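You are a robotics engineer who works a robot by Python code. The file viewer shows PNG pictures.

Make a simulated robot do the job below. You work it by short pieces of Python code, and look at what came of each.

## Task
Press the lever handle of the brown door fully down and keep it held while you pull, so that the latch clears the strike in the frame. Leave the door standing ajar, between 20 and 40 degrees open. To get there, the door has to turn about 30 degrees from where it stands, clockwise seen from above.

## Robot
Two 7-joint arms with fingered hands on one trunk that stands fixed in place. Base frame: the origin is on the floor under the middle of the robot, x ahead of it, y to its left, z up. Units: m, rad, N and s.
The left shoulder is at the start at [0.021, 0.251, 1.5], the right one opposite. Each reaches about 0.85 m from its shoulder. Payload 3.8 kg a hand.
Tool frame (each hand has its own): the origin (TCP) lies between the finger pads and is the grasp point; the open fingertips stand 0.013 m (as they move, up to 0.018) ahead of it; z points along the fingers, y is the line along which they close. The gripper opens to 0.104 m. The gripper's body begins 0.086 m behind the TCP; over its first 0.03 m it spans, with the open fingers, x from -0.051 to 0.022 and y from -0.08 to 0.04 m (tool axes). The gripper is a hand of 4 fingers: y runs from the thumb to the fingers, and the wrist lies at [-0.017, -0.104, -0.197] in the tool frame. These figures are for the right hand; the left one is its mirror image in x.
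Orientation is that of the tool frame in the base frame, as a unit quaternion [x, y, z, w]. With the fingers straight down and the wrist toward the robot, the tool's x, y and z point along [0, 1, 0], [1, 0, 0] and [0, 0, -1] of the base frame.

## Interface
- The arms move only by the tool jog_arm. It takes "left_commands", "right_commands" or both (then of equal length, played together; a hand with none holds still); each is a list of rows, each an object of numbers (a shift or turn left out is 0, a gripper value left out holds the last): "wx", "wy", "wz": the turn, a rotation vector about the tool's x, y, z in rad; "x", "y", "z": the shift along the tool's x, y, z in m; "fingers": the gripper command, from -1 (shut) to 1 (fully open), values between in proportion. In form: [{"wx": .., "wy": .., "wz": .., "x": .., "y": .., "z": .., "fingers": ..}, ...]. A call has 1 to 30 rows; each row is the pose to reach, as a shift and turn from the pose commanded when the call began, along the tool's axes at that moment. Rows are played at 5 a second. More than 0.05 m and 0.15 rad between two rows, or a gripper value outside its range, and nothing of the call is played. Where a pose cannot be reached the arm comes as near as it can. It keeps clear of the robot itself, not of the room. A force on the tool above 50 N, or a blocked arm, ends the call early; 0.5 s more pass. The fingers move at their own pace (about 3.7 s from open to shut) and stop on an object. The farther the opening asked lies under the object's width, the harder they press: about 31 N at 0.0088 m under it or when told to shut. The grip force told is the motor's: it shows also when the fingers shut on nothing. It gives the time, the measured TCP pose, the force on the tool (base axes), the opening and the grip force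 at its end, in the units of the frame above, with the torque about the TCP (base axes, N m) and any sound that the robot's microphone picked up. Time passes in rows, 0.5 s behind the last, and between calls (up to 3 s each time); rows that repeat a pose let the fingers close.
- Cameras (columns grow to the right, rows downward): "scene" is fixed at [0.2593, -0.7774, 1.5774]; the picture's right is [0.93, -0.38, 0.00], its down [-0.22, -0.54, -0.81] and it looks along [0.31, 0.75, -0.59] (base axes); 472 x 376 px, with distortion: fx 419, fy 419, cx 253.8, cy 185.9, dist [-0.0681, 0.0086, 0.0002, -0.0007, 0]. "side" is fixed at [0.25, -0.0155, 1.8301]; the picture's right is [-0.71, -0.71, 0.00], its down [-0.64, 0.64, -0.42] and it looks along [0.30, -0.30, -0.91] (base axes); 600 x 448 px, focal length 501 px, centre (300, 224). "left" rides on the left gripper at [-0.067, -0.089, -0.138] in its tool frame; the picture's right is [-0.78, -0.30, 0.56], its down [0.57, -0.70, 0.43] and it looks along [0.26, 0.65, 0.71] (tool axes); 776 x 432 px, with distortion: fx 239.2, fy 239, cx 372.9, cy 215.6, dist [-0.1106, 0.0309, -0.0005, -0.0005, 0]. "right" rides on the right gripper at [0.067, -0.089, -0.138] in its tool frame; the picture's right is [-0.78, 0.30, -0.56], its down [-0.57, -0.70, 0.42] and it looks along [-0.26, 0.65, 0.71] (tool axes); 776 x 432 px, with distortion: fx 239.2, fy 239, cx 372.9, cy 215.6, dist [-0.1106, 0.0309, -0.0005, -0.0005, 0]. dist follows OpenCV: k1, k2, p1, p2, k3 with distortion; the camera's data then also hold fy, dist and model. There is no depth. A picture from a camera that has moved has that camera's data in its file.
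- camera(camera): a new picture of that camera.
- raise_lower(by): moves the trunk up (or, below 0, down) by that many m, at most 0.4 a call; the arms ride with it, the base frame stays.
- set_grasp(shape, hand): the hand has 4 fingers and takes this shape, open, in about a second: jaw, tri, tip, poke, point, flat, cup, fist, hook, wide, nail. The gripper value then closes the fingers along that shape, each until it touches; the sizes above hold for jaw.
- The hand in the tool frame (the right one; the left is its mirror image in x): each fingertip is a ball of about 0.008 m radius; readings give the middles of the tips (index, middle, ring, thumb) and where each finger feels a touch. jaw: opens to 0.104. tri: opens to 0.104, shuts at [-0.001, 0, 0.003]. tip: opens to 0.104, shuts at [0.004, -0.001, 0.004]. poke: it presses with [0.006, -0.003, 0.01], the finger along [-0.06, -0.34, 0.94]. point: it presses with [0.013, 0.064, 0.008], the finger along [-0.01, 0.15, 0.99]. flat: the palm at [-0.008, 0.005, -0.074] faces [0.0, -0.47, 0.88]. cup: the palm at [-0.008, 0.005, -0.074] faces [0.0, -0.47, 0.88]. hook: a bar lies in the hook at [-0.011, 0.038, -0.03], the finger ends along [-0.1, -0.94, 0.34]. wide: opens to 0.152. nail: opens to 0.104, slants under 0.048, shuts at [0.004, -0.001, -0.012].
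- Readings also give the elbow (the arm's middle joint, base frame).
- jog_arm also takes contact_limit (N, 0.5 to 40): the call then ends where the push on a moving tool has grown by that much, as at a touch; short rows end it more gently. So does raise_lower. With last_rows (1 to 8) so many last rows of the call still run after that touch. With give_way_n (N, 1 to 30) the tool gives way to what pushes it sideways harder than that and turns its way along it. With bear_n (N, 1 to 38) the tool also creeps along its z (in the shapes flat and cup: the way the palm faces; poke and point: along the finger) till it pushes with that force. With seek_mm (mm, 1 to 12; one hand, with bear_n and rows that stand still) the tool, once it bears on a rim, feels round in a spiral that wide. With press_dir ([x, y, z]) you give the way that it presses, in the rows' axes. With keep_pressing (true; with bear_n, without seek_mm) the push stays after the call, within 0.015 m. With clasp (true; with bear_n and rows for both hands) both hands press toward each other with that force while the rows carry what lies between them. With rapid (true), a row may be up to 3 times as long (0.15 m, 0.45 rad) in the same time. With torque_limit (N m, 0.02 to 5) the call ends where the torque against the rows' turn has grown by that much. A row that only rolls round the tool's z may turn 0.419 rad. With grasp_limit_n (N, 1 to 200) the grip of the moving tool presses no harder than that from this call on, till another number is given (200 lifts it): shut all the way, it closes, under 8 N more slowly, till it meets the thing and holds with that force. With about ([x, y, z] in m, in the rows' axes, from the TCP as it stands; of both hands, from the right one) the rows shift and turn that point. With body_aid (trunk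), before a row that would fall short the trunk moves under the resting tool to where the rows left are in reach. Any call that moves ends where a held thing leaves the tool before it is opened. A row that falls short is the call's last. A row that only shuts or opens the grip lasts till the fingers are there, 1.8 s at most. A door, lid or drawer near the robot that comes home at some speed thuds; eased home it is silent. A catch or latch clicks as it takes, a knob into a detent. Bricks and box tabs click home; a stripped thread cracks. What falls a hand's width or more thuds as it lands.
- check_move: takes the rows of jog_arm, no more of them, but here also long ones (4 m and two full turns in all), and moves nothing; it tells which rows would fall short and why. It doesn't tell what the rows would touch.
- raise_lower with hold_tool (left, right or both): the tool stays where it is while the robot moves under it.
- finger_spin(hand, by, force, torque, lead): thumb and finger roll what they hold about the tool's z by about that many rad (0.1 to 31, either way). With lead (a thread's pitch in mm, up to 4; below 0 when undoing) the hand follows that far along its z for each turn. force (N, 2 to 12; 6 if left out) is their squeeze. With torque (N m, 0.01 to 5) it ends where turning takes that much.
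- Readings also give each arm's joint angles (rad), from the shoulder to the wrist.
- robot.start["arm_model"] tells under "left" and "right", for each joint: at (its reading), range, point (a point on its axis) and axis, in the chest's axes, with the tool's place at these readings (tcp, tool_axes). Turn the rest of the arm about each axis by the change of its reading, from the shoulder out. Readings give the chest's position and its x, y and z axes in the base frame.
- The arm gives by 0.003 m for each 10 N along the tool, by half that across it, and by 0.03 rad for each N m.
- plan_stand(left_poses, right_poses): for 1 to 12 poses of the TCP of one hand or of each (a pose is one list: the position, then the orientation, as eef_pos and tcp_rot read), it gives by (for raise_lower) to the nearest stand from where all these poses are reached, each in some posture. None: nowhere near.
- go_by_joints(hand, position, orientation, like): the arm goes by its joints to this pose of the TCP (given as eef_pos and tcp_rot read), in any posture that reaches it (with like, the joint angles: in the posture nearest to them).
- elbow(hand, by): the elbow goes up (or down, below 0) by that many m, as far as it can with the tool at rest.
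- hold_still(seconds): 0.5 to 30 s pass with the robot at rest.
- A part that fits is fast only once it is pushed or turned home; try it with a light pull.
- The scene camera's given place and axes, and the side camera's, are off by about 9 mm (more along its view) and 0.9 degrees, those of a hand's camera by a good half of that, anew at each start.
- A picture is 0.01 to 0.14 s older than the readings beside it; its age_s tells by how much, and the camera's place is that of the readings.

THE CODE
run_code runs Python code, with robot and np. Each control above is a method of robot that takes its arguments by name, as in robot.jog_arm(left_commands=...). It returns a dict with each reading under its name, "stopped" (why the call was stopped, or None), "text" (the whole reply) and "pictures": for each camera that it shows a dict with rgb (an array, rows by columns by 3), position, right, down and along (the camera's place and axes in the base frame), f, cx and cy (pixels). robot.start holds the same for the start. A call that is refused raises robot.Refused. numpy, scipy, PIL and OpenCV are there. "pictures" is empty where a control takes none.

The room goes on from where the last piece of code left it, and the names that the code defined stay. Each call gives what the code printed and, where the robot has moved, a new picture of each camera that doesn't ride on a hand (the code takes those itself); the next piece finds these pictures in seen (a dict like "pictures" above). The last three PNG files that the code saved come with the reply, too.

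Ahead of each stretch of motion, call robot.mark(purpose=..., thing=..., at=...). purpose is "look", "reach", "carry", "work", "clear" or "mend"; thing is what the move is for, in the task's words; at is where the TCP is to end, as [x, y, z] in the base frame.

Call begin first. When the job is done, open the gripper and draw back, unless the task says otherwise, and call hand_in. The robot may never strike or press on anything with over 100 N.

Request:
begin()

```text
The code runs in /workdir/runs/start0.
time: 0.0
left_eef_pos: [0.565, -0.005, 1.1989]
left_tcp_rot: [0.706, 0.708, -0.001, -0.001]
left_contact_force: [0.2, -0.1, -0.1]
left_moment: [0.0, 0.03, 0.0]
left_finger_gap: 0.1037
left_grasp_force: 0.0
left_shape: jaw
left_fingertips: [[-0.012, 0.0594, 0.003], [0.0107, 0.0597, 0.0045], [0.0352, 0.0597, -0.0003], [0.0001, -0.0597, 0.0008]]
left_joint angles: [1.23, 0.187, -1.417, 1.428, -2.527, 1.384, -1.885]
left_elbow: [0.3252, 0.2831, 1.3972]
right_eef_pos: [0.2567, -0.3879, 1.1527]
right_tcp_rot: [0.707, 0.707, -0.001, -0.001]
right_contact_force: [-0.6, 0.4, 0.3]
right_moment: [0.0, 0.0, 0.0]
right_finger_gap: 0.1038
right_grasp_force: 0.1
right_shape: jaw
right_fingertips: [[0.0123, 0.0581, 0.0034], [-0.0111, 0.0608, 0.0035], [-0.035, 0.0591, 0.0011], [-0.0001, -0.0607, 0.0007]]
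right_joint angles: [-0.141, 1.911, -0.86, 2.512, -0.164, -0.709, 1.916]
right_elbow: [0.0542, -0.5616, 1.5826]
trunk travel left (down, up): [-0.65, 0.106]
chest position: [0.0048, -0.0031, 1.4994]
chest axes: [[1.0, 0.0004, -0.0047], [-0.0004, 1.0, 0.0014], [0.0047, -0.0014, 1.0]]
at 0 s; pictures: scene, side
```

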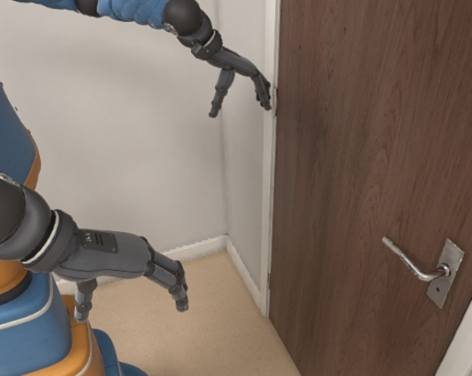

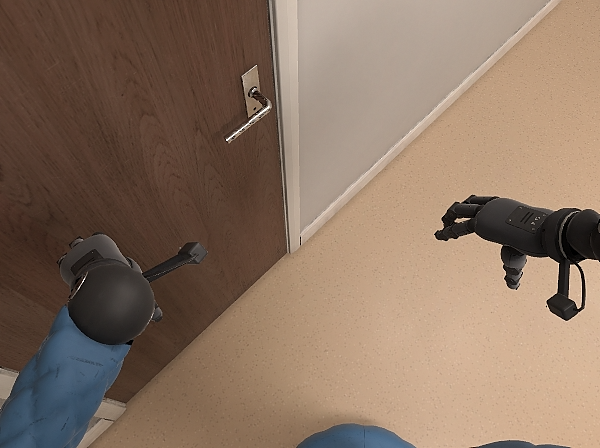

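```python
import numpy as np, cv2
from PIL import Image
S=robot.start
print(S.keys())
for k,v in S['pictures'].items():
    print(k,{a:b for a,b in v.items() if a!='rgb'})
print(S['arm_model'])
pics={}
for c in ['scene','side','left','right']:
    r=robot.camera(camera=c)
    pics[c]=r['pictures'][c]
    print(c,{a:b for a,b in pics[c].items() if a!='rgb'})
def crop(p,box,s,name):
    im=Image.fromarray(p['rgb']).crop(box)
    im=im.resize((im.width*s,im.height*s),Image.BICUBIC); im.save(name)
crop(pics['scene'],(362,215,472,325),8,'a.png')
crop(pics['side'],(200,50,310,160),8,'b.png')
im=np.vstack([pics['left']['rgb'],pics['right']['rgb']]);Image.fromarray(im).save('c.png')
```

```text
dict_keys(['stopped', 'text', 'time', 'left_eef_pos', 'left_tcp_rot', 'left_contact_force', 'left_moment', 'left_finger_gap', 'left_grasp_force', 'left_shape', 'left_fingertips', 'left_joint angles', 'left_elbow', 'right_eef_pos', 'right_tcp_rot', 'right_contact_force', 'right_moment', 'right_finger_gap', 'right_grasp_force', 'right_shape', 'right_fingertips', 'right_joint angles', 'right_elbow', 'trunk travel left (down, up)', 'chest position', 'chest axes', 'pictures', 'arm_model'])
scene {'position': array([ 0.2593, -0.7774,  1.5774]), 'right': array([ 0.9256, -0.3786,  0.    ]), 'down': array([-0.2221, -0.5431, -0.8098]), 'along': array([ 0.3066,  0.7495, -0.5867]), 'f': 419.0, 'cx': 253.8, 'cy': 185.9, 'fy': 419.0, 'dist': array([-0.0681,  0.0086,  0.0002, -0.0007,  0.    ]), 'model': 'radial', 'age_s': 0.02}
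right {'position': array([ 0.1694, -0.3211,  1.2888]), 'right': array([ 0.297 , -0.7761,  0.5563]), 'down': array([-0.7011, -0.5727, -0.4248]), 'along': array([ 0.6483, -0.2639, -0.7142]), 'f': 239.2, 'cx': 372.9, 'cy': 215.6, 'fy': 239.0, 'dist': array([-0.1106,  0.0309, -0.0005, -0.0005,  0.    ]), 'model': 'radial', 'age_s': 0.022}
left {'position': array([ 0.4761, -0.0713,  1.3371]), 'right': array([-0.296 , -0.7755, -0.5577]), 'down': array([-0.7027,  0.5722, -0.4228]), 'along': array([ 0.647 ,  0.2668, -0.7143]), 'f': 239.2, 'cx': 372.9, 'cy': 215.6, 'fy': 239.0, 'dist': array([-0.1106,  0.0309, -0.0005, -0.0005,  0.    ]), 'model': 'radial', 'age_s': 0.029}
side {'position': array([ 0.25  , -0.0155,  1.8301]), 'right': array([-0.7064, -0.7078,  0.    ]), 'down': array([-0.6418,  0.6406, -0.4215]), 'along': array([ 0.2983, -0.2978, -0.9068]), 'f': 501.1, 'cx': 300.0, 'cy': 224.0, 'age_s': 0.022}
{'left': {'at': [1.23098, 0.18762, -1.41738, 1.42733, -2.52636, 1.38335, -1.88461], 'range': [[-1.15192, 2.96706], [-0.40143, 2.56563], [-2.56563, 2.56563], [0.03491, 2.51327], [-2.86234, 2.86234], [-2.00713, 2.00713], [-3.00197, 3.00197]], 'point': [[0.0166, 0.1837, 0.0006], [0.0166, 0.2527, 0.0005], [0.1062, 0.2707, -0.031], [0.3221, 0.2839, -0.102], [0.3821, 0.2045, -0.1083], [0.4538, 0.0155, -0.1008], [0.4872, 0.0154, -0.1445]], 'axis': [[0.0, -1.0, 0.0014], [0.3311, 0.0013, 0.9436], [-0.927, -0.186, 0.3255], [-0.3003, -0.1514, -0.9417], [-0.3547, 0.9342, -0.0371], [0.7562, 0.31, 0.5762], [-0.6063, 0.0009, 0.7952]], 'slides': [False, False, False, False, False, False, False], 'tcp': [0.5594, -0.0016, -0.2967], 'tool_axes': [[-0.0006, 1.0, -0.0016], [1.0, 0.0006, 0.0056], [0.0056, -0.0016, -1.0]]}, 'right': {'at': [-0.14155, 1.91166, -0.8601, 2.51118, -0.16371, -0.70825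, 1.91637], 'range': [[-1.15192, 2.96706], [-0.40143, 2.56563], [-2.56563, 2.56563], [0.03491, 2.51327], [-2.86234, 2.86234], [-2.00713, 2.00713], [-3.00197, 3.00197]], 'point': [[0.0166, -0.1796, 0.0011], [0.0166, -0.2486, 0.0012], [0.0211, -0.3397, 0.0333], [0.0477, -0.5598, 0.0847], [0.0887, -0.5242, 0.0011], [0.1464, -0.4005, -0.1483], [0.1797, -0.4006, -0.1921]], 'axis': [[0.0, -1.0, 0.0014], [-0.9903, 0.0002, 0.1388], [0.0464, -0.942, 0.3324], [0.8358, 0.2188, 0.5035], [0.285, 0.6109, -0.7386], [0.7482, 0.3399, 0.5698], [0.6062, -0.0011, -0.7953]], 'slides': [False, False, False, False, False, False, False], 'tcp': [0.2519, -0.384, -0.3443], 'tool_axes': [[-0.0003, 1.0, -0.0017], [1.0, 0.0003, 0.0055], [0.0055, -0.0017, -1.0]]}}
scene {'position': array([ 0.2593, -0.7774,  1.5774]), 'right': array([ 0.9256, -0.3786,  0.    ]), 'down': array([-0.2221, -0.5431, -0.8098]), 'along': array([ 0.3066,  0.7495, -0.5867]), 'f': 419.0, 'cx': 253.8, 'cy': 185.9, 'fy': 419.0, 'dist': array([-0.0681,  0.0086,  0.0002, -0.0007,  0.    ]), 'model': 'radial', 'age_s': 0.02}
side {'position': array([ 0.25  , -0.0155,  1.8301]), 'right': array([-0.7064, -0.7078,  0.    ]), 'down': array([-0.6418,  0.6406, -0.4215]), 'along': array([ 0.2983, -0.2978, -0.9068]), 'f': 501.1, 'cx': 300.0, 'cy': 224.0, 'age_s': 0.022}
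left {'position': array([ 0.4761, -0.0713,  1.3371]), 'right': array([-0.296 , -0.7755, -0.5577]), 'down': array([-0.7027,  0.5722, -0.4228]), 'along': array([ 0.647 ,  0.2668, -0.7143]), 'f': 239.2, 'cx': 372.9, 'cy': 215.6, 'fy': 239.0, 'dist': array([-0.1106,  0.0309, -0.0005, -0.0005,  0.    ]), 'model': 'radial', 'age_s': 0.029}
right {'position': array([ 0.1694, -0.3211,  1.2888]), 'right': array([ 0.297 , -0.7761,  0.5563]), 'down': array([-0.7011, -0.5727, -0.4248]), 'along': array([ 0.6483, -0.2639, -0.7142]), 'f': 239.2, 'cx': 372.9, 'cy': 215.6, 'fy': 239.0, 'dist': array([-0.1106,  0.0309, -0.0005, -0.0005,  0.    ]), 'model': 'radial', 'age_s': 0.022}
at 0 s; pictures: a.png, b.png, c.png
```

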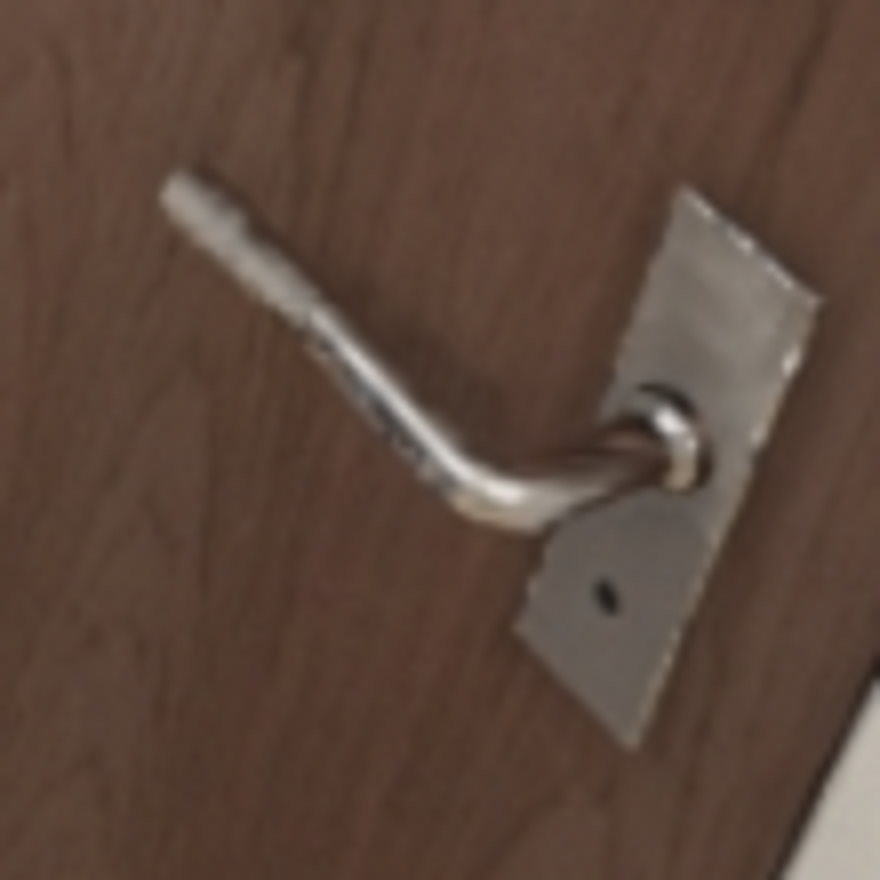

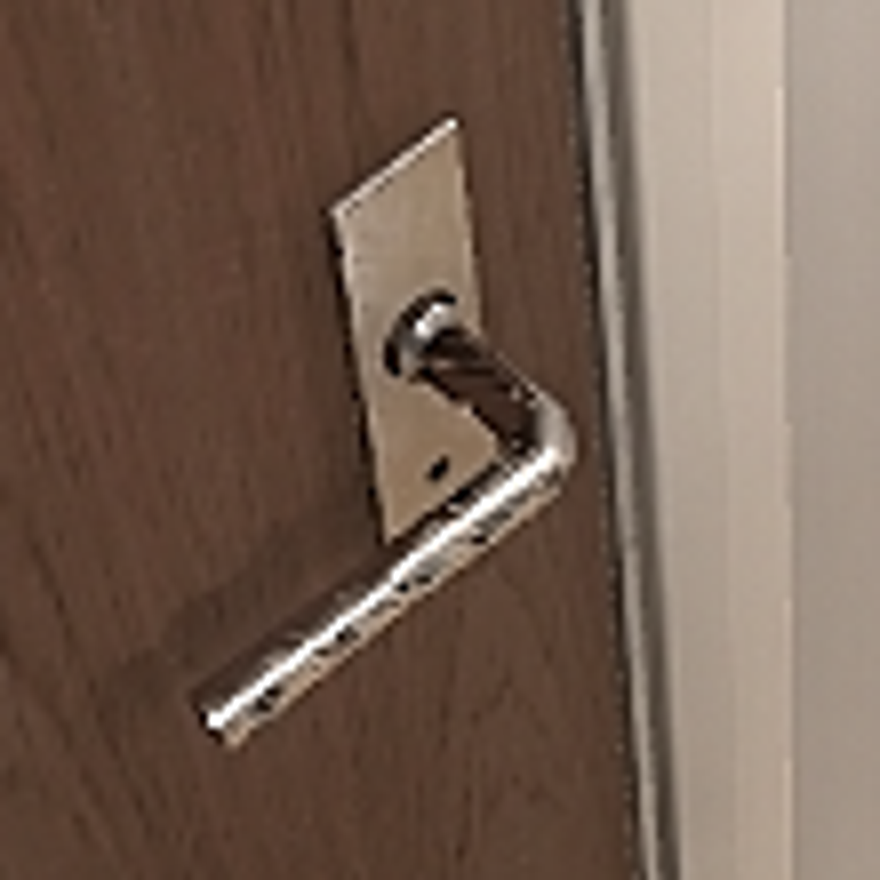

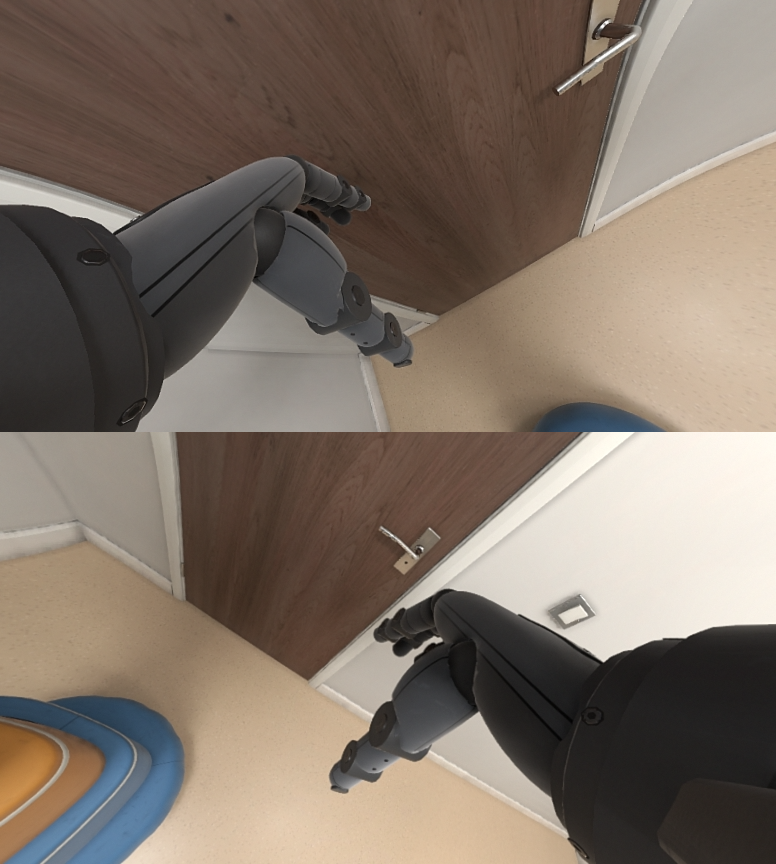

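```python
crop(pics['left'],(545,0,655,110),8,'a.png')
crop(pics['right'],(360,70,450,160),10,'b.png')
Image.fromarray(pics['scene']['rgb']).resize((472*3,376*3),Image.BICUBIC).save('c.png')
```

```text
at 0 s; pictures: a.png, b.png, c.png
```

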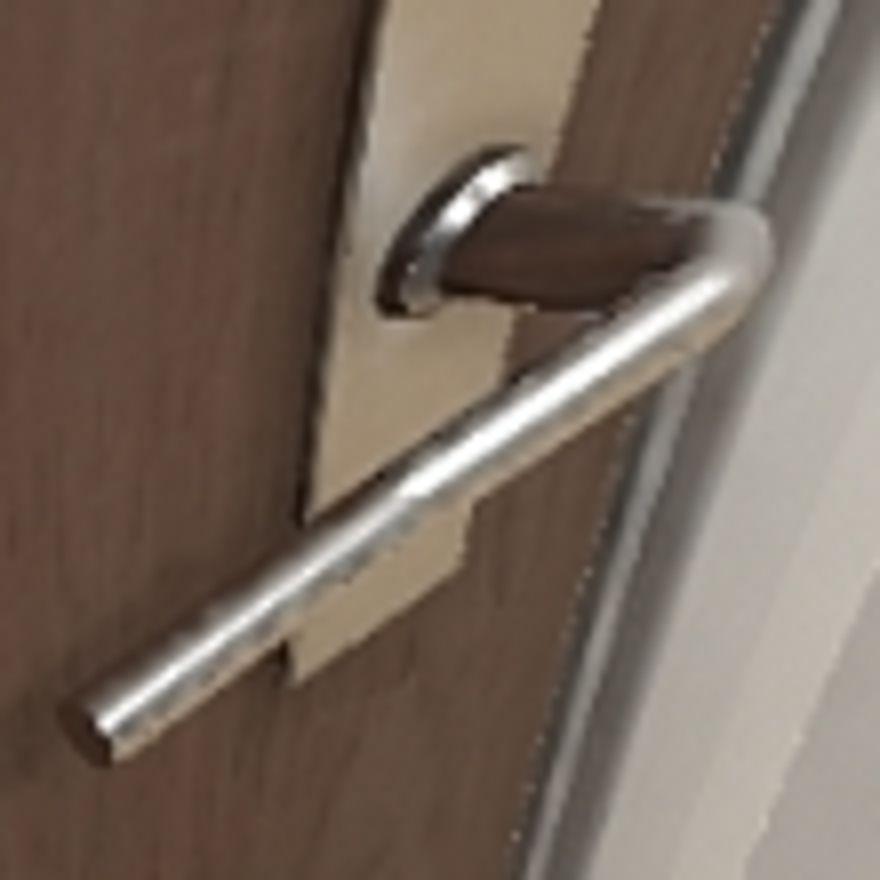

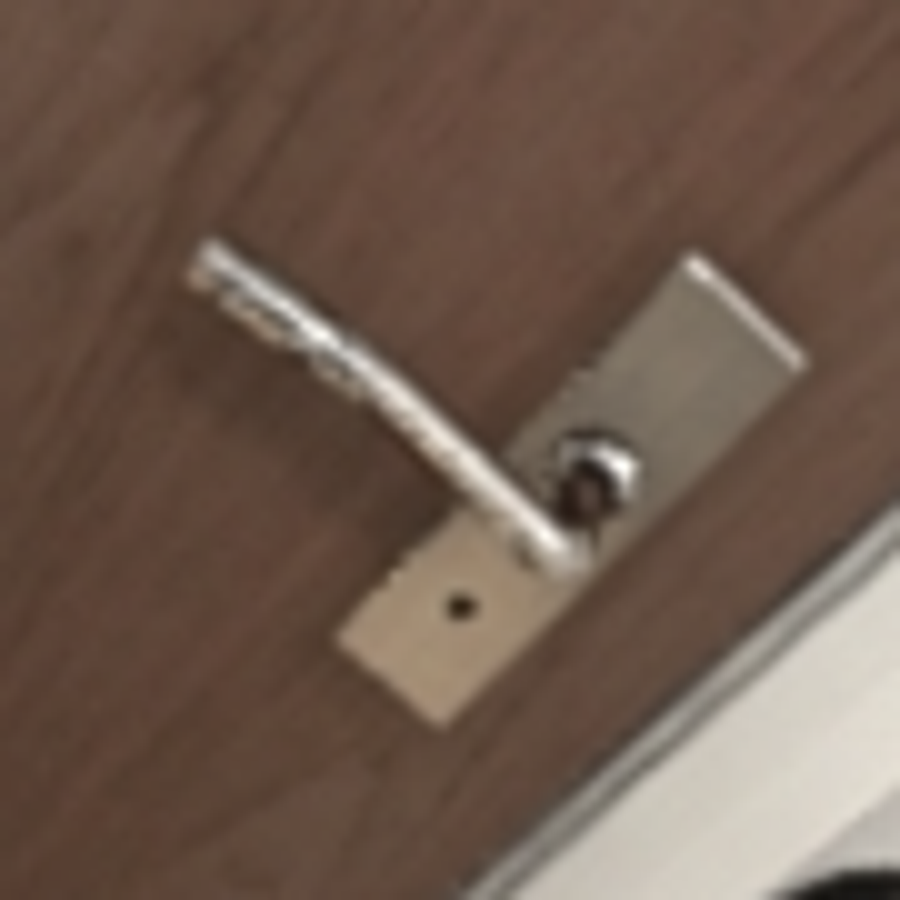

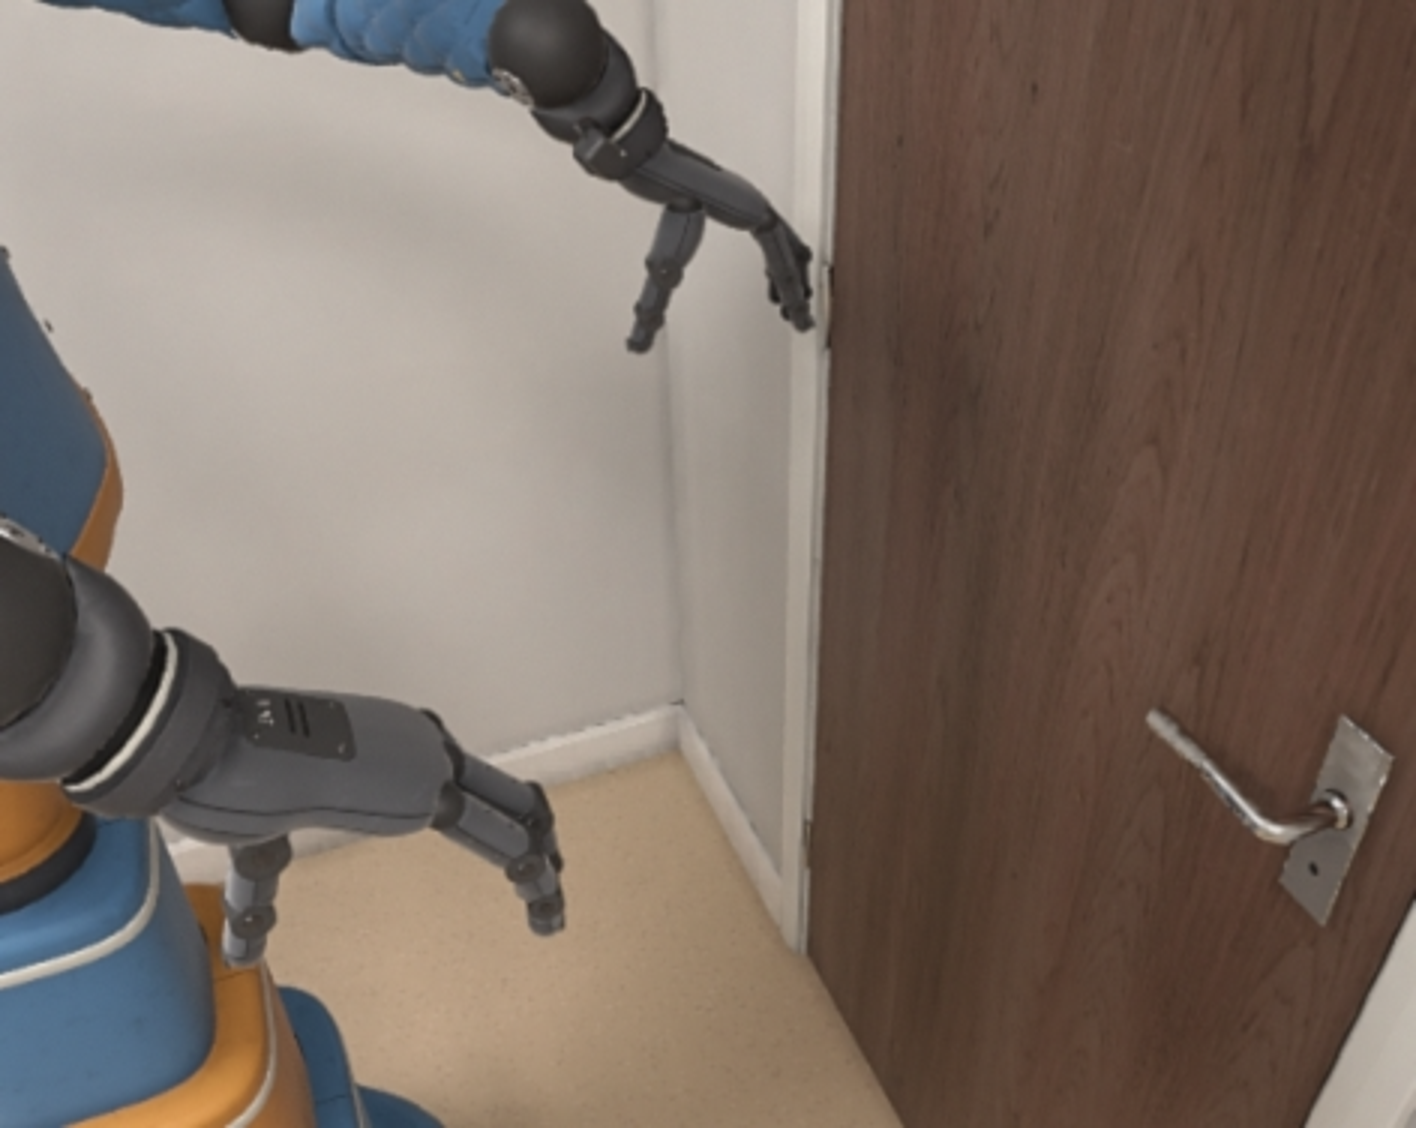

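```python
from scipy.spatial.transform import Rotation as R
def ray(p,uv):
    K=np.array([[p['f'],0,p['cx']],[0,p.get('fy',p['f']),p['cy']],[0,0,1]])
    d=p.get('dist',np.zeros(5))
    n=cv2.undistortPointsIter(np.array([[uv]],float),K,np.array(d,float),None,None,(cv2.TERM_CRITERIA_COUNT|cv2.TERM_CRITERIA_EPS,100,1e-9))[0,0]
    v=n[0]*p['right']+n[1]*p['down']+p['along']
    return np.array(p['position']),v/np.linalg.norm(v)
def proj(p,X):
    X=np.atleast_2d(X)-p['position']
    c=np.stack([X@p['right'],X@p['down'],X@p['along']],1)
    K=np.array([[p['f'],0,p['cx']],[0,p.get('fy',p['f']),p['cy']],[0,0,1]])
    return cv2.projectPoints(c,np.zeros(3),np.zeros(3),K,np.array(p.get('dist',np.zeros(5)),float))[0][:,0]
def tri(obs,P=None):
    P=P or pics
    A=np.zeros((3,3));b=np.zeros(3)
    for c,uv in obs.items():
        o,v=ray(P[c],uv);M=np.eye(3)-np.outer(v,v);A+=M;b+=M@o
    X=np.linalg.solve(A,b)
    return X,{c:np.round(proj(P[c],X)[0]-uv,1) for c,uv in obs.items()}
def cz(x0,y0,s,u,v): return (x0+u/s-0.5,y0+v/s-0.5)
sc=lambda u,v:cz(362,215,8,u,v); sd=lambda u,v:cz(200,50,8,u,v); lf=lambda u,v:cz(545,0,8,u,v); rt=lambda u,v:cz(360,70,10,u,v)
O={'tip':dict(scene=sc(175,190),side=sd(213,722),left=lf(88,733),right=rt(200,262)),
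'bend':dict(scene=sc(505,505),side=sd(555,435),left=lf(735,250),right=rt(560,560)),
'root':dict(scene=sc(668,440),side=sd(425,335),left=lf(460,232),right=rt(595,475)),
'plate TL':dict(scene=sc(682,185),side=sd(332,213),right=rt(690,255)),
'plate TR':dict(scene=sc(822,300),side=sd(457,120),right=rt(808,365)),
'plate BL':dict(scene=sc(515,628),side=sd(387,545),left=lf(295,688),right=rt(335,640)),
'plate BR':dict(scene=sc(633,752),left=lf(465,565),right=rt(442,730)),
'key':dict(scene=sc(607,597),side=sd(438,468),right=rt(460,607)),
'door bot hinge':dict(scene=(268.5,317.5),side=(126,403),left=(439,314),right=(186,168)),
'door bot latch':dict(side=(288,252),left=(579,237),right=(308,249)),
}
for k,o in O.items():
    X,e=tri(o);print(k,np.round(X,4),e)
def onz(p,uv,z):
    o,v=ray(p,uv);return o+v*(z-o[2])/v[2]
for k in ['door bot hinge','door bot latch']:
    for c,uv in O[k].items(): print(k,c,onz(pics[c],uv,0.005).round(3))
Image.fromarray(pics['side']['rgb']).resize((600*2,448*2),Image.BICUBIC).save('a.png')
crop(pics['right'],(100,0,400,280),4,'b.png')
crop(pics['left'],(340,150,640,400),4,'c.png')
```

```text
tip [ 0.7419 -0.311   1.0148] {'scene': array([ 6. , -4.6]), 'side': array([2.7, 1.2]), 'left': array([3.7, 2.5]), 'right': array([-2.6, -0. ])}
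bend [ 0.7435 -0.4278  1.0184] {'scene': array([ 5.5, -5. ]), 'side': array([2.9, 1.2]), 'left': array([2.4, 2.3]), 'right': array([-1.9,  0.5])}
root [ 0.7903 -0.4267  1.019 ] {'scene': array([ 4.7, -5. ]), 'side': array([2.8, 0.7]), 'left': array([1.9, 1. ]), 'right': array([-2.4,  0.9])}
plate TL [ 0.7913 -0.4054  1.0777] {'scene': array([ 4.1, -4.4]), 'side': array([3.5, 1.7]), 'right': array([-2.3,  0.9])}
plate TR [ 0.7919 -0.4463  1.0782] {'scene': array([ 3.8, -4.2]), 'side': array([3.2, 1.3]), 'right': array([-2.3,  0.9])}
plate BL [ 0.7951 -0.4081  0.9306] {'scene': array([ 6.6, -4.6]), 'side': array([3.1, 4.7]), 'left': array([ 1.5, -0.8]), 'right': array([-1.5,  0.5])}
plate BR [ 0.7895 -0.4486  0.9309] {'scene': array([ 3.9, -4.3]), 'left': array([4.4, 0. ]), 'right': array([-2. ,  1.4])}
key [ 0.7901 -0.4266  0.964 ] {'scene': array([ 4.1, -4.6]), 'side': array([3.3, 1.2]), 'right': array([-2.2,  1.2])}
door bot hinge [7.974e-01 2.863e-01 3.000e-04] {'scene': array([ 6.3, -3.7]), 'side': array([ 0.4, -1.6]), 'left': array([2.8, 1.9]), 'right': array([-4.9,  1.5])}
door bot latch [ 0.7896 -0.4879  0.042 ] {'side': array([-0.2, -0.7]), 'left': array([ 1.1, -2.2]), 'right': array([-2.4,  0.3])}
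door bot hinge scene [0.761 0.276 0.005]
door bot hinge side [0.793 0.29  0.005]
door bot hinge left [0.812 0.294 0.005]
door bot hinge right [0.818 0.275 0.005]
door bot latch side [ 0.798 -0.496  0.005]
door bot latch left [ 0.793 -0.489  0.005]
door bot latch right [ 0.818 -0.504  0.005]
at 0 s; pictures: a.png, b.png, c.png
```

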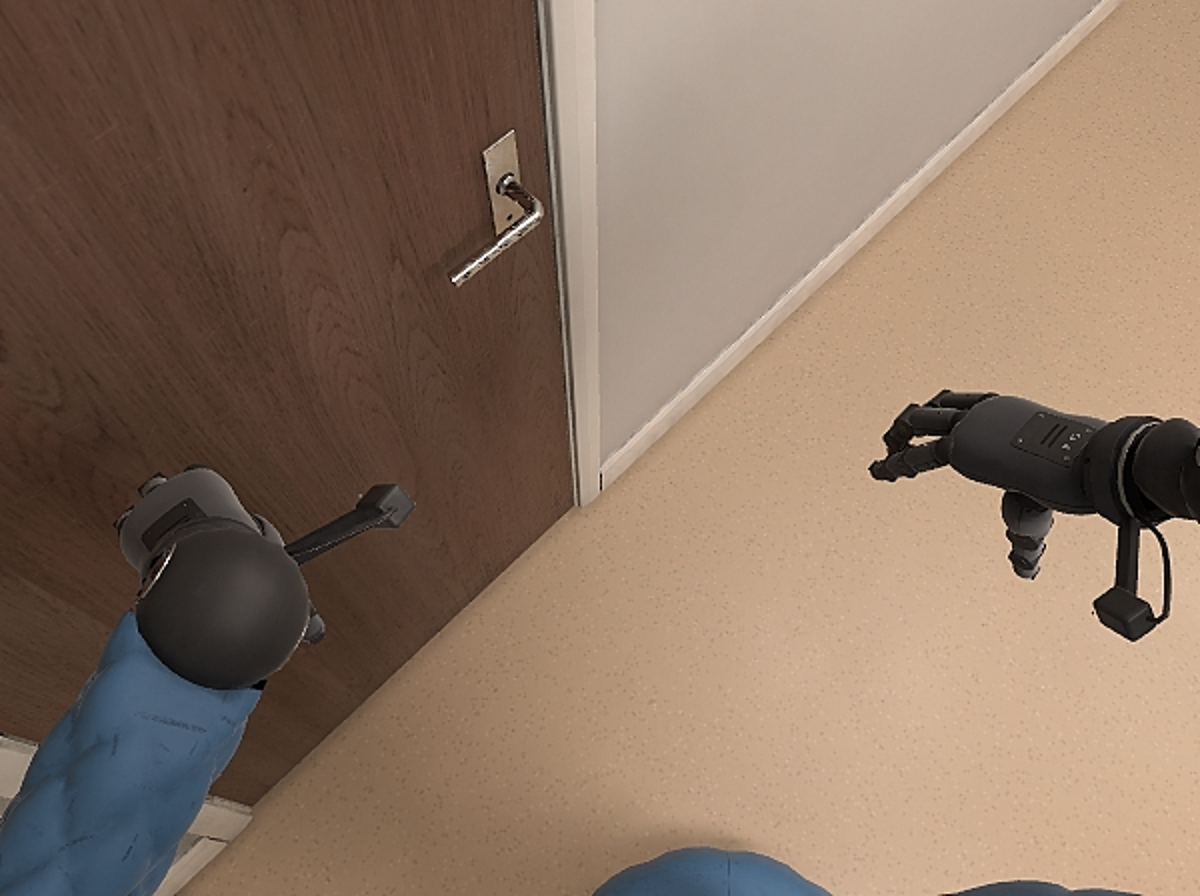

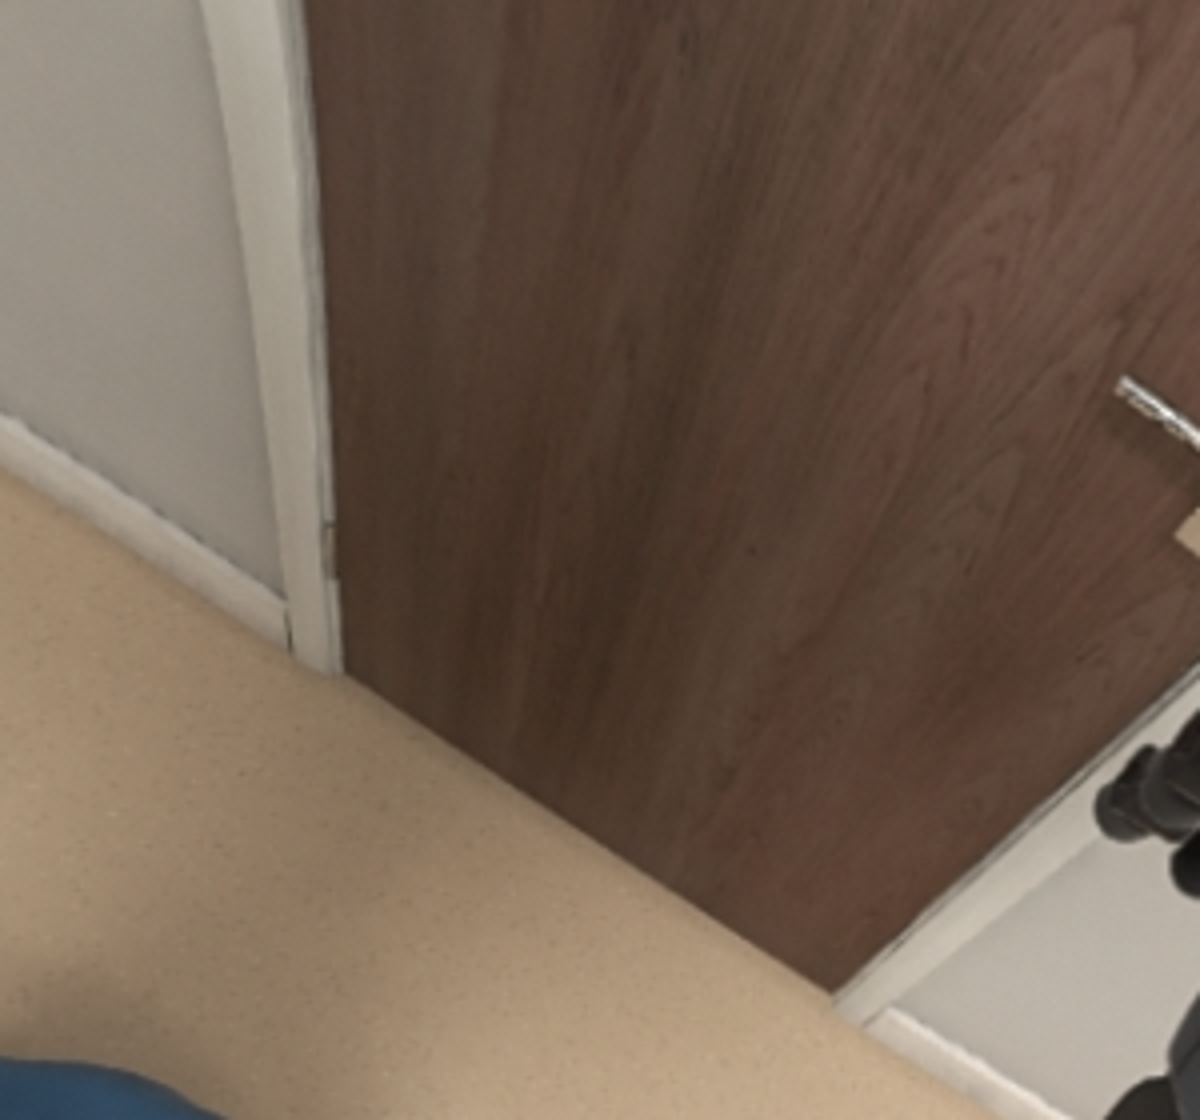

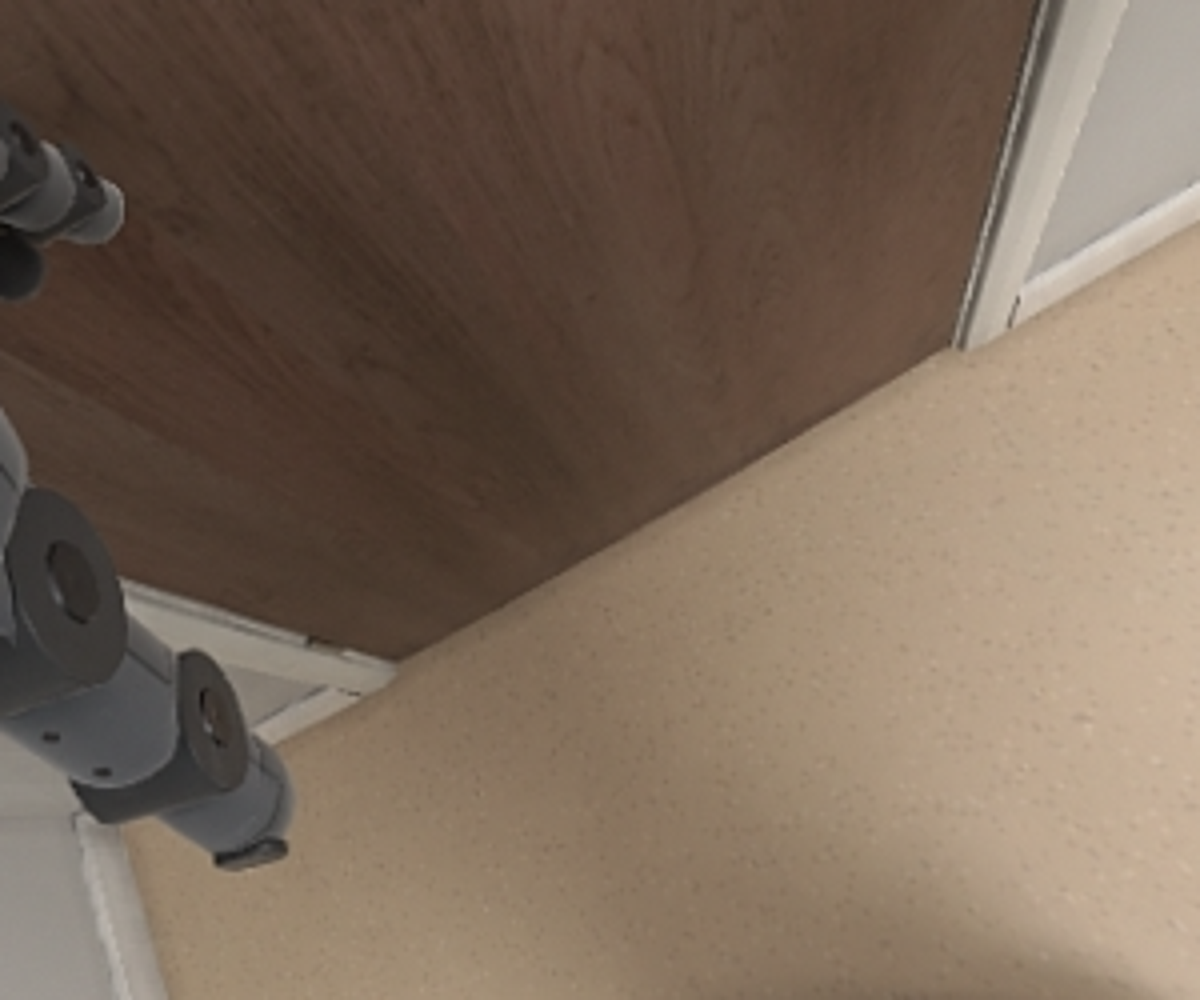

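```python
def pose(r,h): return np.array(r[h+'_eef_pos']),R.from_quat(r[h+'_tcp_rot']).as_matrix()
def tips(r,h):
    p,M=pose(r,h);return p+np.array(r[h+'_fingertips'])@M.T
def over(p,box,s,pts,col=(0,255,0)):
    im=np.array(Image.fromarray(p['rgb']).crop(box).resize(((box[2]-box[0])*s,(box[3]-box[1])*s),Image.BICUBIC))
    im=(255*(im/255.)**0.65).astype(np.uint8)
    for X in pts:
        u,v=proj(p,X)[0]
        cv2.circle(im,(int((u+.5-box[0])*s),int((v+.5-box[1])*s)),3,col,-1)
    return im
TL,TR=tips(S,'left'),tips(S,'right')
a=over(pics['scene'],(195,65,285,135),10,TL);b=over(pics['scene'],(60,255,210,335),6,TR)
Image.fromarray(np.vstack([a,b])).save('a.png')
a=over(pics['side'],(420,185,540,300),8,TR);b=over(pics['side'],(50,225,170,335),8,TL)
Image.fromarray(np.vstack([a,b])).save('b.png')
a=over(pics['left'],(280,160,440,380),4,TL);b=over(pics['right'],(310,160,470,380),4,TR)
Image.fromarray(np.hstack([a,b])).save('c.png')
```

```text
at 0 s; pictures: a.png, b.png, c.png
```

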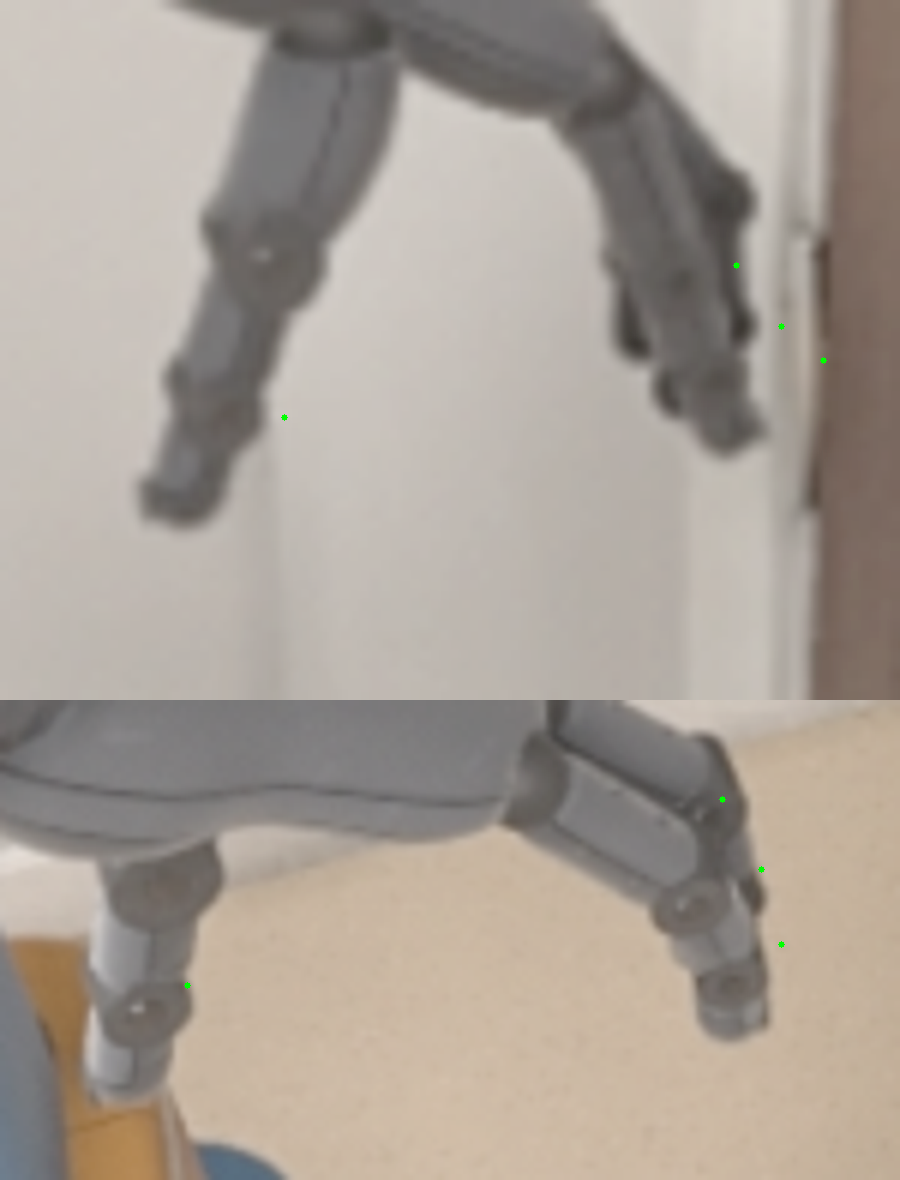

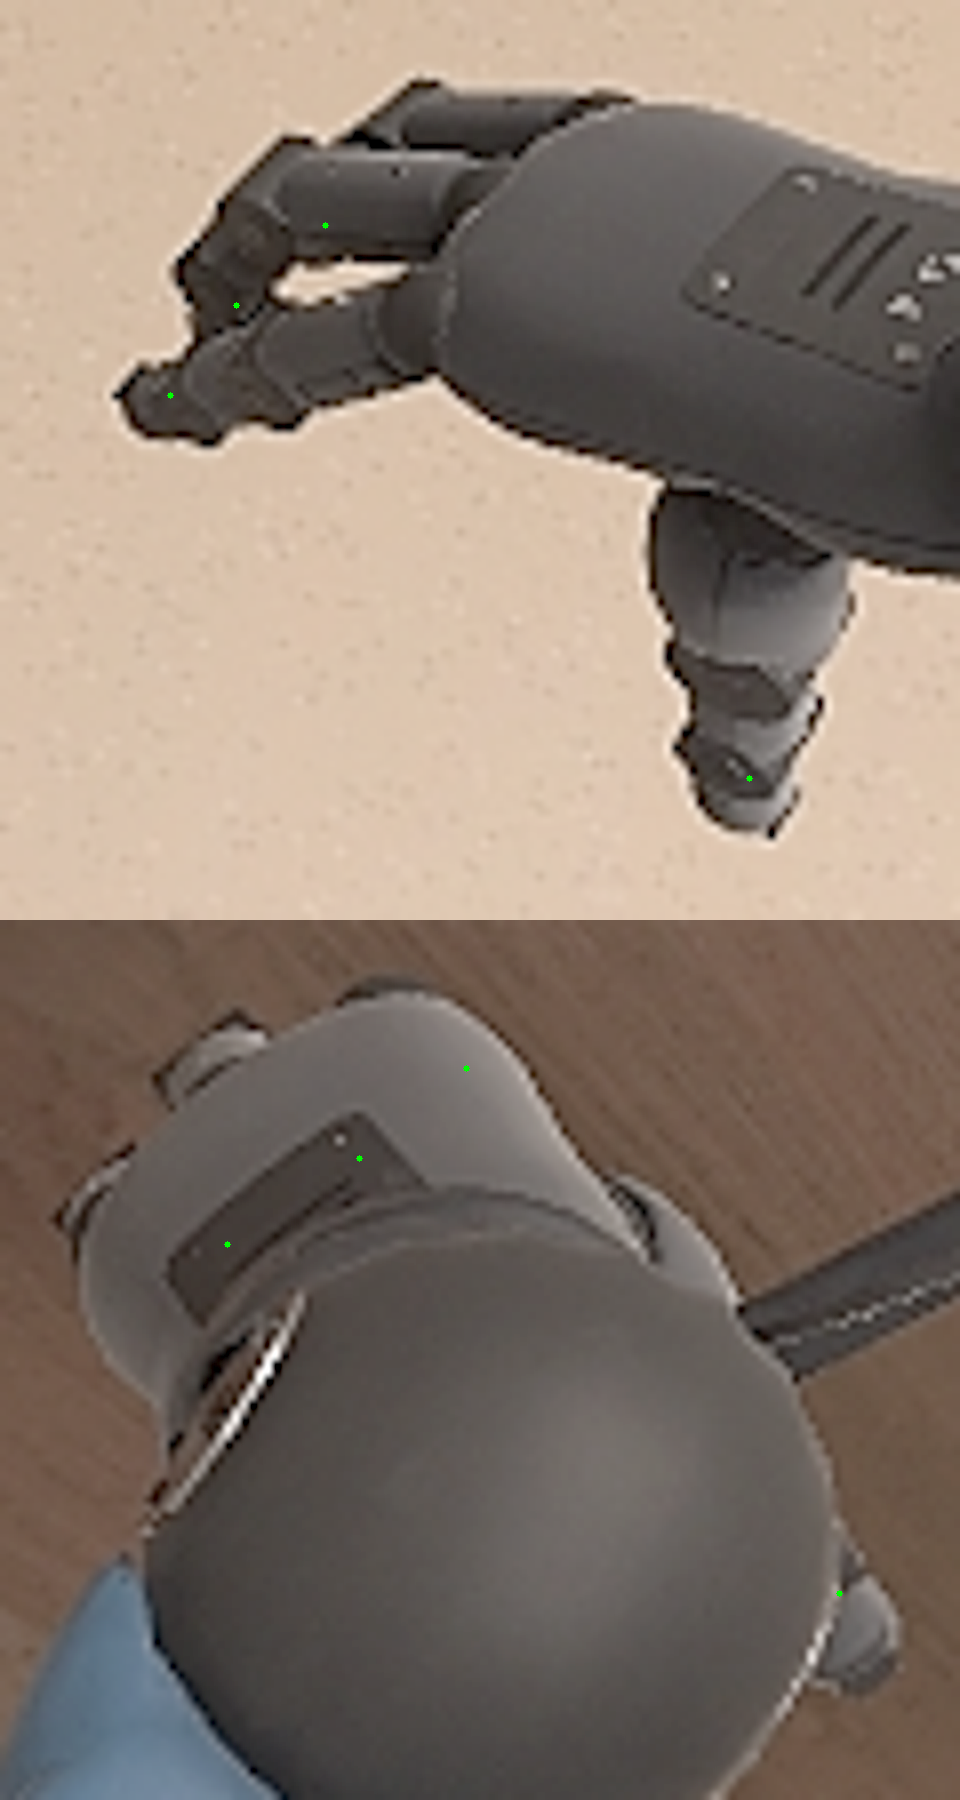

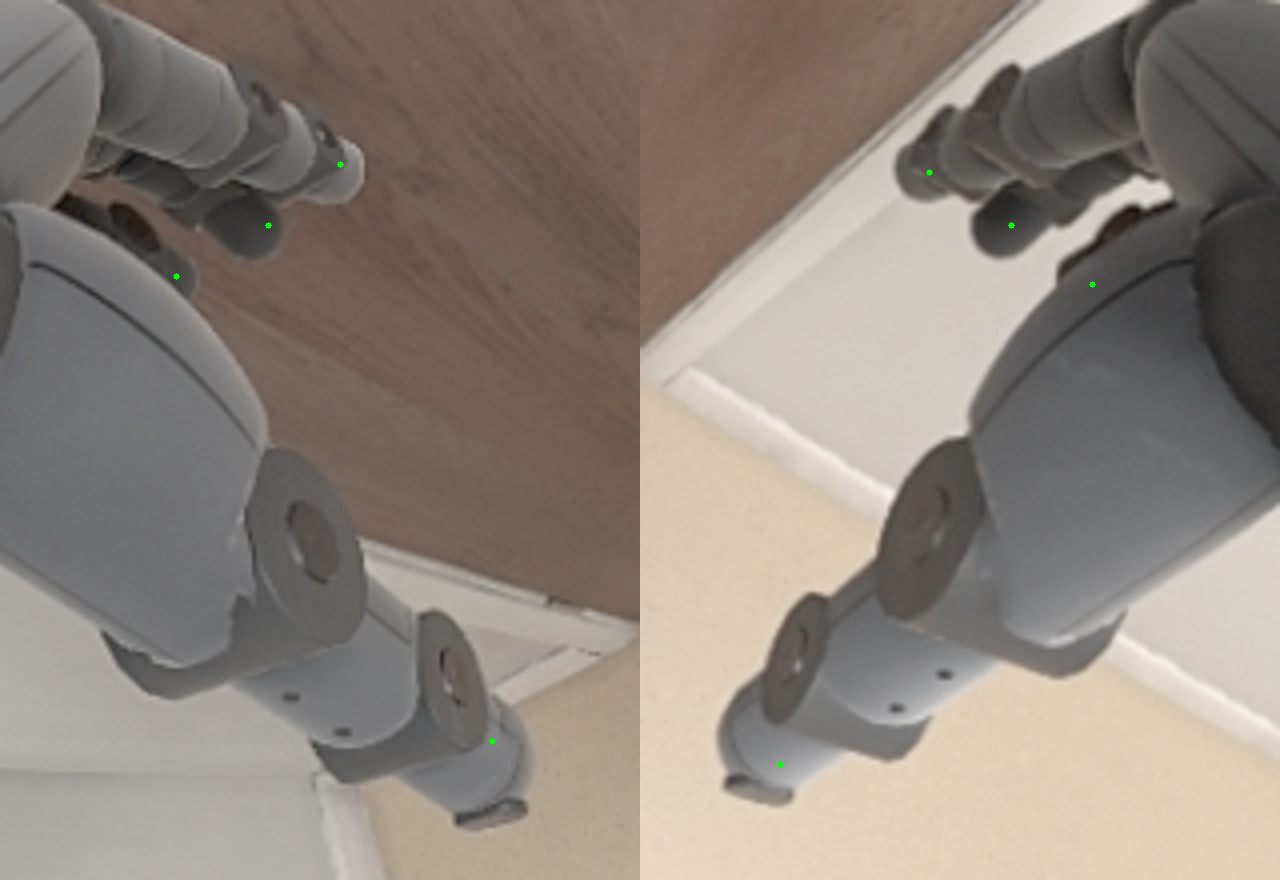

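```python
from scipy.optimize import least_squares
known=[('scene',TL[3],cz(195,65,10,183,490)),('scene',TL[0],cz(195,65,10,724,422)),
('scene',TR[3],cz(60,255,6,128,362)),('scene',TR[2],cz(60,255,6,730,307)),
('side',TR[3],cz(420,185,8,742,790)),('side',TR[0],cz(420,185,8,160,402)),('side',TL[3],cz(50,225,8,850,725)),
('left',TL[0],cz(280,160,4,332,172)),('left',TL[1],cz(280,160,4,253,230)),('left',TL[3],cz(280,160,4,475,755)),
('right',TR[0],cz(310,160,4,287,170)),('right',TR[1],cz(310,160,4,363,227)),('right',TR[3],cz(310,160,4,135,738))]
O['door bot hinge']=dict(scene=cz(0,0,3,806,955),side=cz(0,0,2,253,806),left=cz(340,150,4,398,660),right=cz(100,0,4,344,673))
O['door bot latch']=dict(side=cz(0,0,2,574,506),left=cz(340,150,4,951,347),right=cz(100,0,4,832,993))
O['hinge low']=dict(scene=cz(0,0,3,805,843),left=cz(340,150,4,328,647),right=cz(100,0,4,329,550))
cams=['scene','side','left','right'];keys=list(O)
def adj(p,d):
    q=dict(p);Rm=R.from_rotvec(d[3:]).as_matrix()
    q['position']=p['position']+d[:3]
    for k in['right','down','along']:q[k]=Rm@p[k]
    return q
X0=np.array([tri(O[k])[0] for k in keys])
def res(x):
    D=x[:24].reshape(4,6);X=dict(zip(keys,x[24:].reshape(-1,3)))
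    P={c:adj(pics[c],D[i]) for i,c in enumerate(cams)}
    r=[]
    for i,c in enumerate(cams):
        s=1 if i<2 else .55
        r+=list(D[i,:3]/(.006*s))+list(D[i,3:]/(.011*s))
    for k in keys:
        for c,uv in O[k].items(): r+=list((proj(P[c],X[k])[0]-uv)/(1.5 if k in('bend','root') else .7))
    for c,Xk,uv in known: r+=list((proj(P[c],Xk)[0]-uv)/(1.2 if c in('scene','side') else 2.5))
    r+=[(X['door bot hinge'][2]-.008)/.005,(X['door bot latch'][2]-X['door bot hinge'][2])/.001]
    r+=list((X['plate TL'][:2]-X['plate BL'][:2])/.001)+list((X['plate TR'][:2]-X['plate BR'][:2])/.001)
    a,b=X['door bot hinge'],X['door bot latch']
    t=(X['key'][1]-a[1])/(b[1]-a[1]); r+=[(a[0]+t*(b[0]-a[0])-.003-X['key'][0])/.002]
    return np.array(r)
sol=least_squares(res,np.r_[np.zeros(24),X0.ravel()])
print(sol.cost,len(sol.fun));D=sol.x[:24].reshape(4,6);print(D.round(4))
cov=np.linalg.inv(sol.jac.T@sol.jac);sg=np.sqrt(np.diag(cov))[24:].reshape(-1,3)
XX=dict(zip(keys,sol.x[24:].reshape(-1,3)))
for k,s in zip(keys,sg):print(k,XX[k].round(4),s.round(4))
PC={c:adj(pics[c],D[i]) for i,c in enumerate(cams)}
# lever diameter
for c,a,b in [('side',sd(325,610),sd(358,655)),('left',lf(245,565),lf(287,635)),('scene',sc(360,335),sc(328,368))]:
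    o,v1=ray(PC[c],a);o,v2=ray(PC[c],b);print(c,np.linalg.norm(v1-v2)*np.linalg.norm((XX['tip']+XX['bend'])/2-o))
o,v=ray(PC['scene'],cz(195,65,10,803,370));print('mid hinge',o+v*(.785-o[0])/v[0],o+v*(.79-o[0])/v[0])
for uv in [(360,425),(300,447),(410,443)]: print('base',onz(PC['side'],uv,.1),onz(PC['side'],uv,.25))
for uv in [(184,325),(170,290),(170,380)]: print('base',onz(PC['right'],uv,.1),onz(PC['right'],uv,.25))
```

```text
38.79039781580057 133
[[ 0.0017  0.0037  0.0041  0.0074 -0.0084 -0.0246]
 [ 0.0034 -0.0039  0.0027  0.0046 -0.0013 -0.0105]
 [ 0.0004 -0.0028 -0.     -0.0046 -0.0007  0.0042]
 [-0.0028 -0.0003  0.0061  0.006   0.007  -0.0009]]
tip [ 0.7495 -0.3141  1.017 ] [0.0019 0.0014 0.002 ]
bend [ 0.7493 -0.4317  1.0211] [0.0025 0.0021 0.0026]
root [ 0.7972 -0.4314  1.0203] [0.0028 0.0022 0.0027]
plate TL [ 0.8009 -0.4105  1.0792] [0.0022 0.0016 0.0021]
plate TR [ 0.8001 -0.4515  1.08  ] [0.0022 0.0016 0.0021]
plate BL [ 0.8012 -0.4112  0.9324] [0.0021 0.0016 0.0024]
plate BR [ 0.8    -0.4519  0.9305] [0.0022 0.0017 0.0024]
key [ 0.7996 -0.4305  0.9639] [0.0025 0.0017 0.0024]
door bot hinge [0.8052 0.2865 0.0088] [0.0035 0.0045 0.0046]
door bot latch [ 0.8027 -0.4918  0.0089] [0.0031 0.0042 0.0047]
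hinge low [0.7954 0.2858 0.2603] [0.0056 0.0071 0.0113]
side 0.013482317066120584
left 0.015892293420112245
scene 0.010826136164521381
mid hinge [0.785      0.26042532 1.06846397] [0.79       0.27029299 1.06356827]
base [ 0.18329236 -0.21293607  0.1       ] [ 0.18936554 -0.19618196  0.25      ]
base [ 0.27565373 -0.03186463  0.1       ] [ 0.27373166 -0.03078495  0.25      ]
base [ 0.03510263 -0.28407987  0.1       ] [ 0.05400383 -0.26116721  0.25      ]
base [ 0.19702126 -0.2154766   0.1       ] [ 0.19320295 -0.22877879  0.25      ]
base [ 0.27957698 -0.0912817   0.1       ] [ 0.26539473 -0.12017516  0.25      ]
base [ 0.03271834 -0.29327131  0.1       ] [ 0.04952642 -0.29680725  0.25      ]
at 0 s; pictures: none, as the robot has not moved
```

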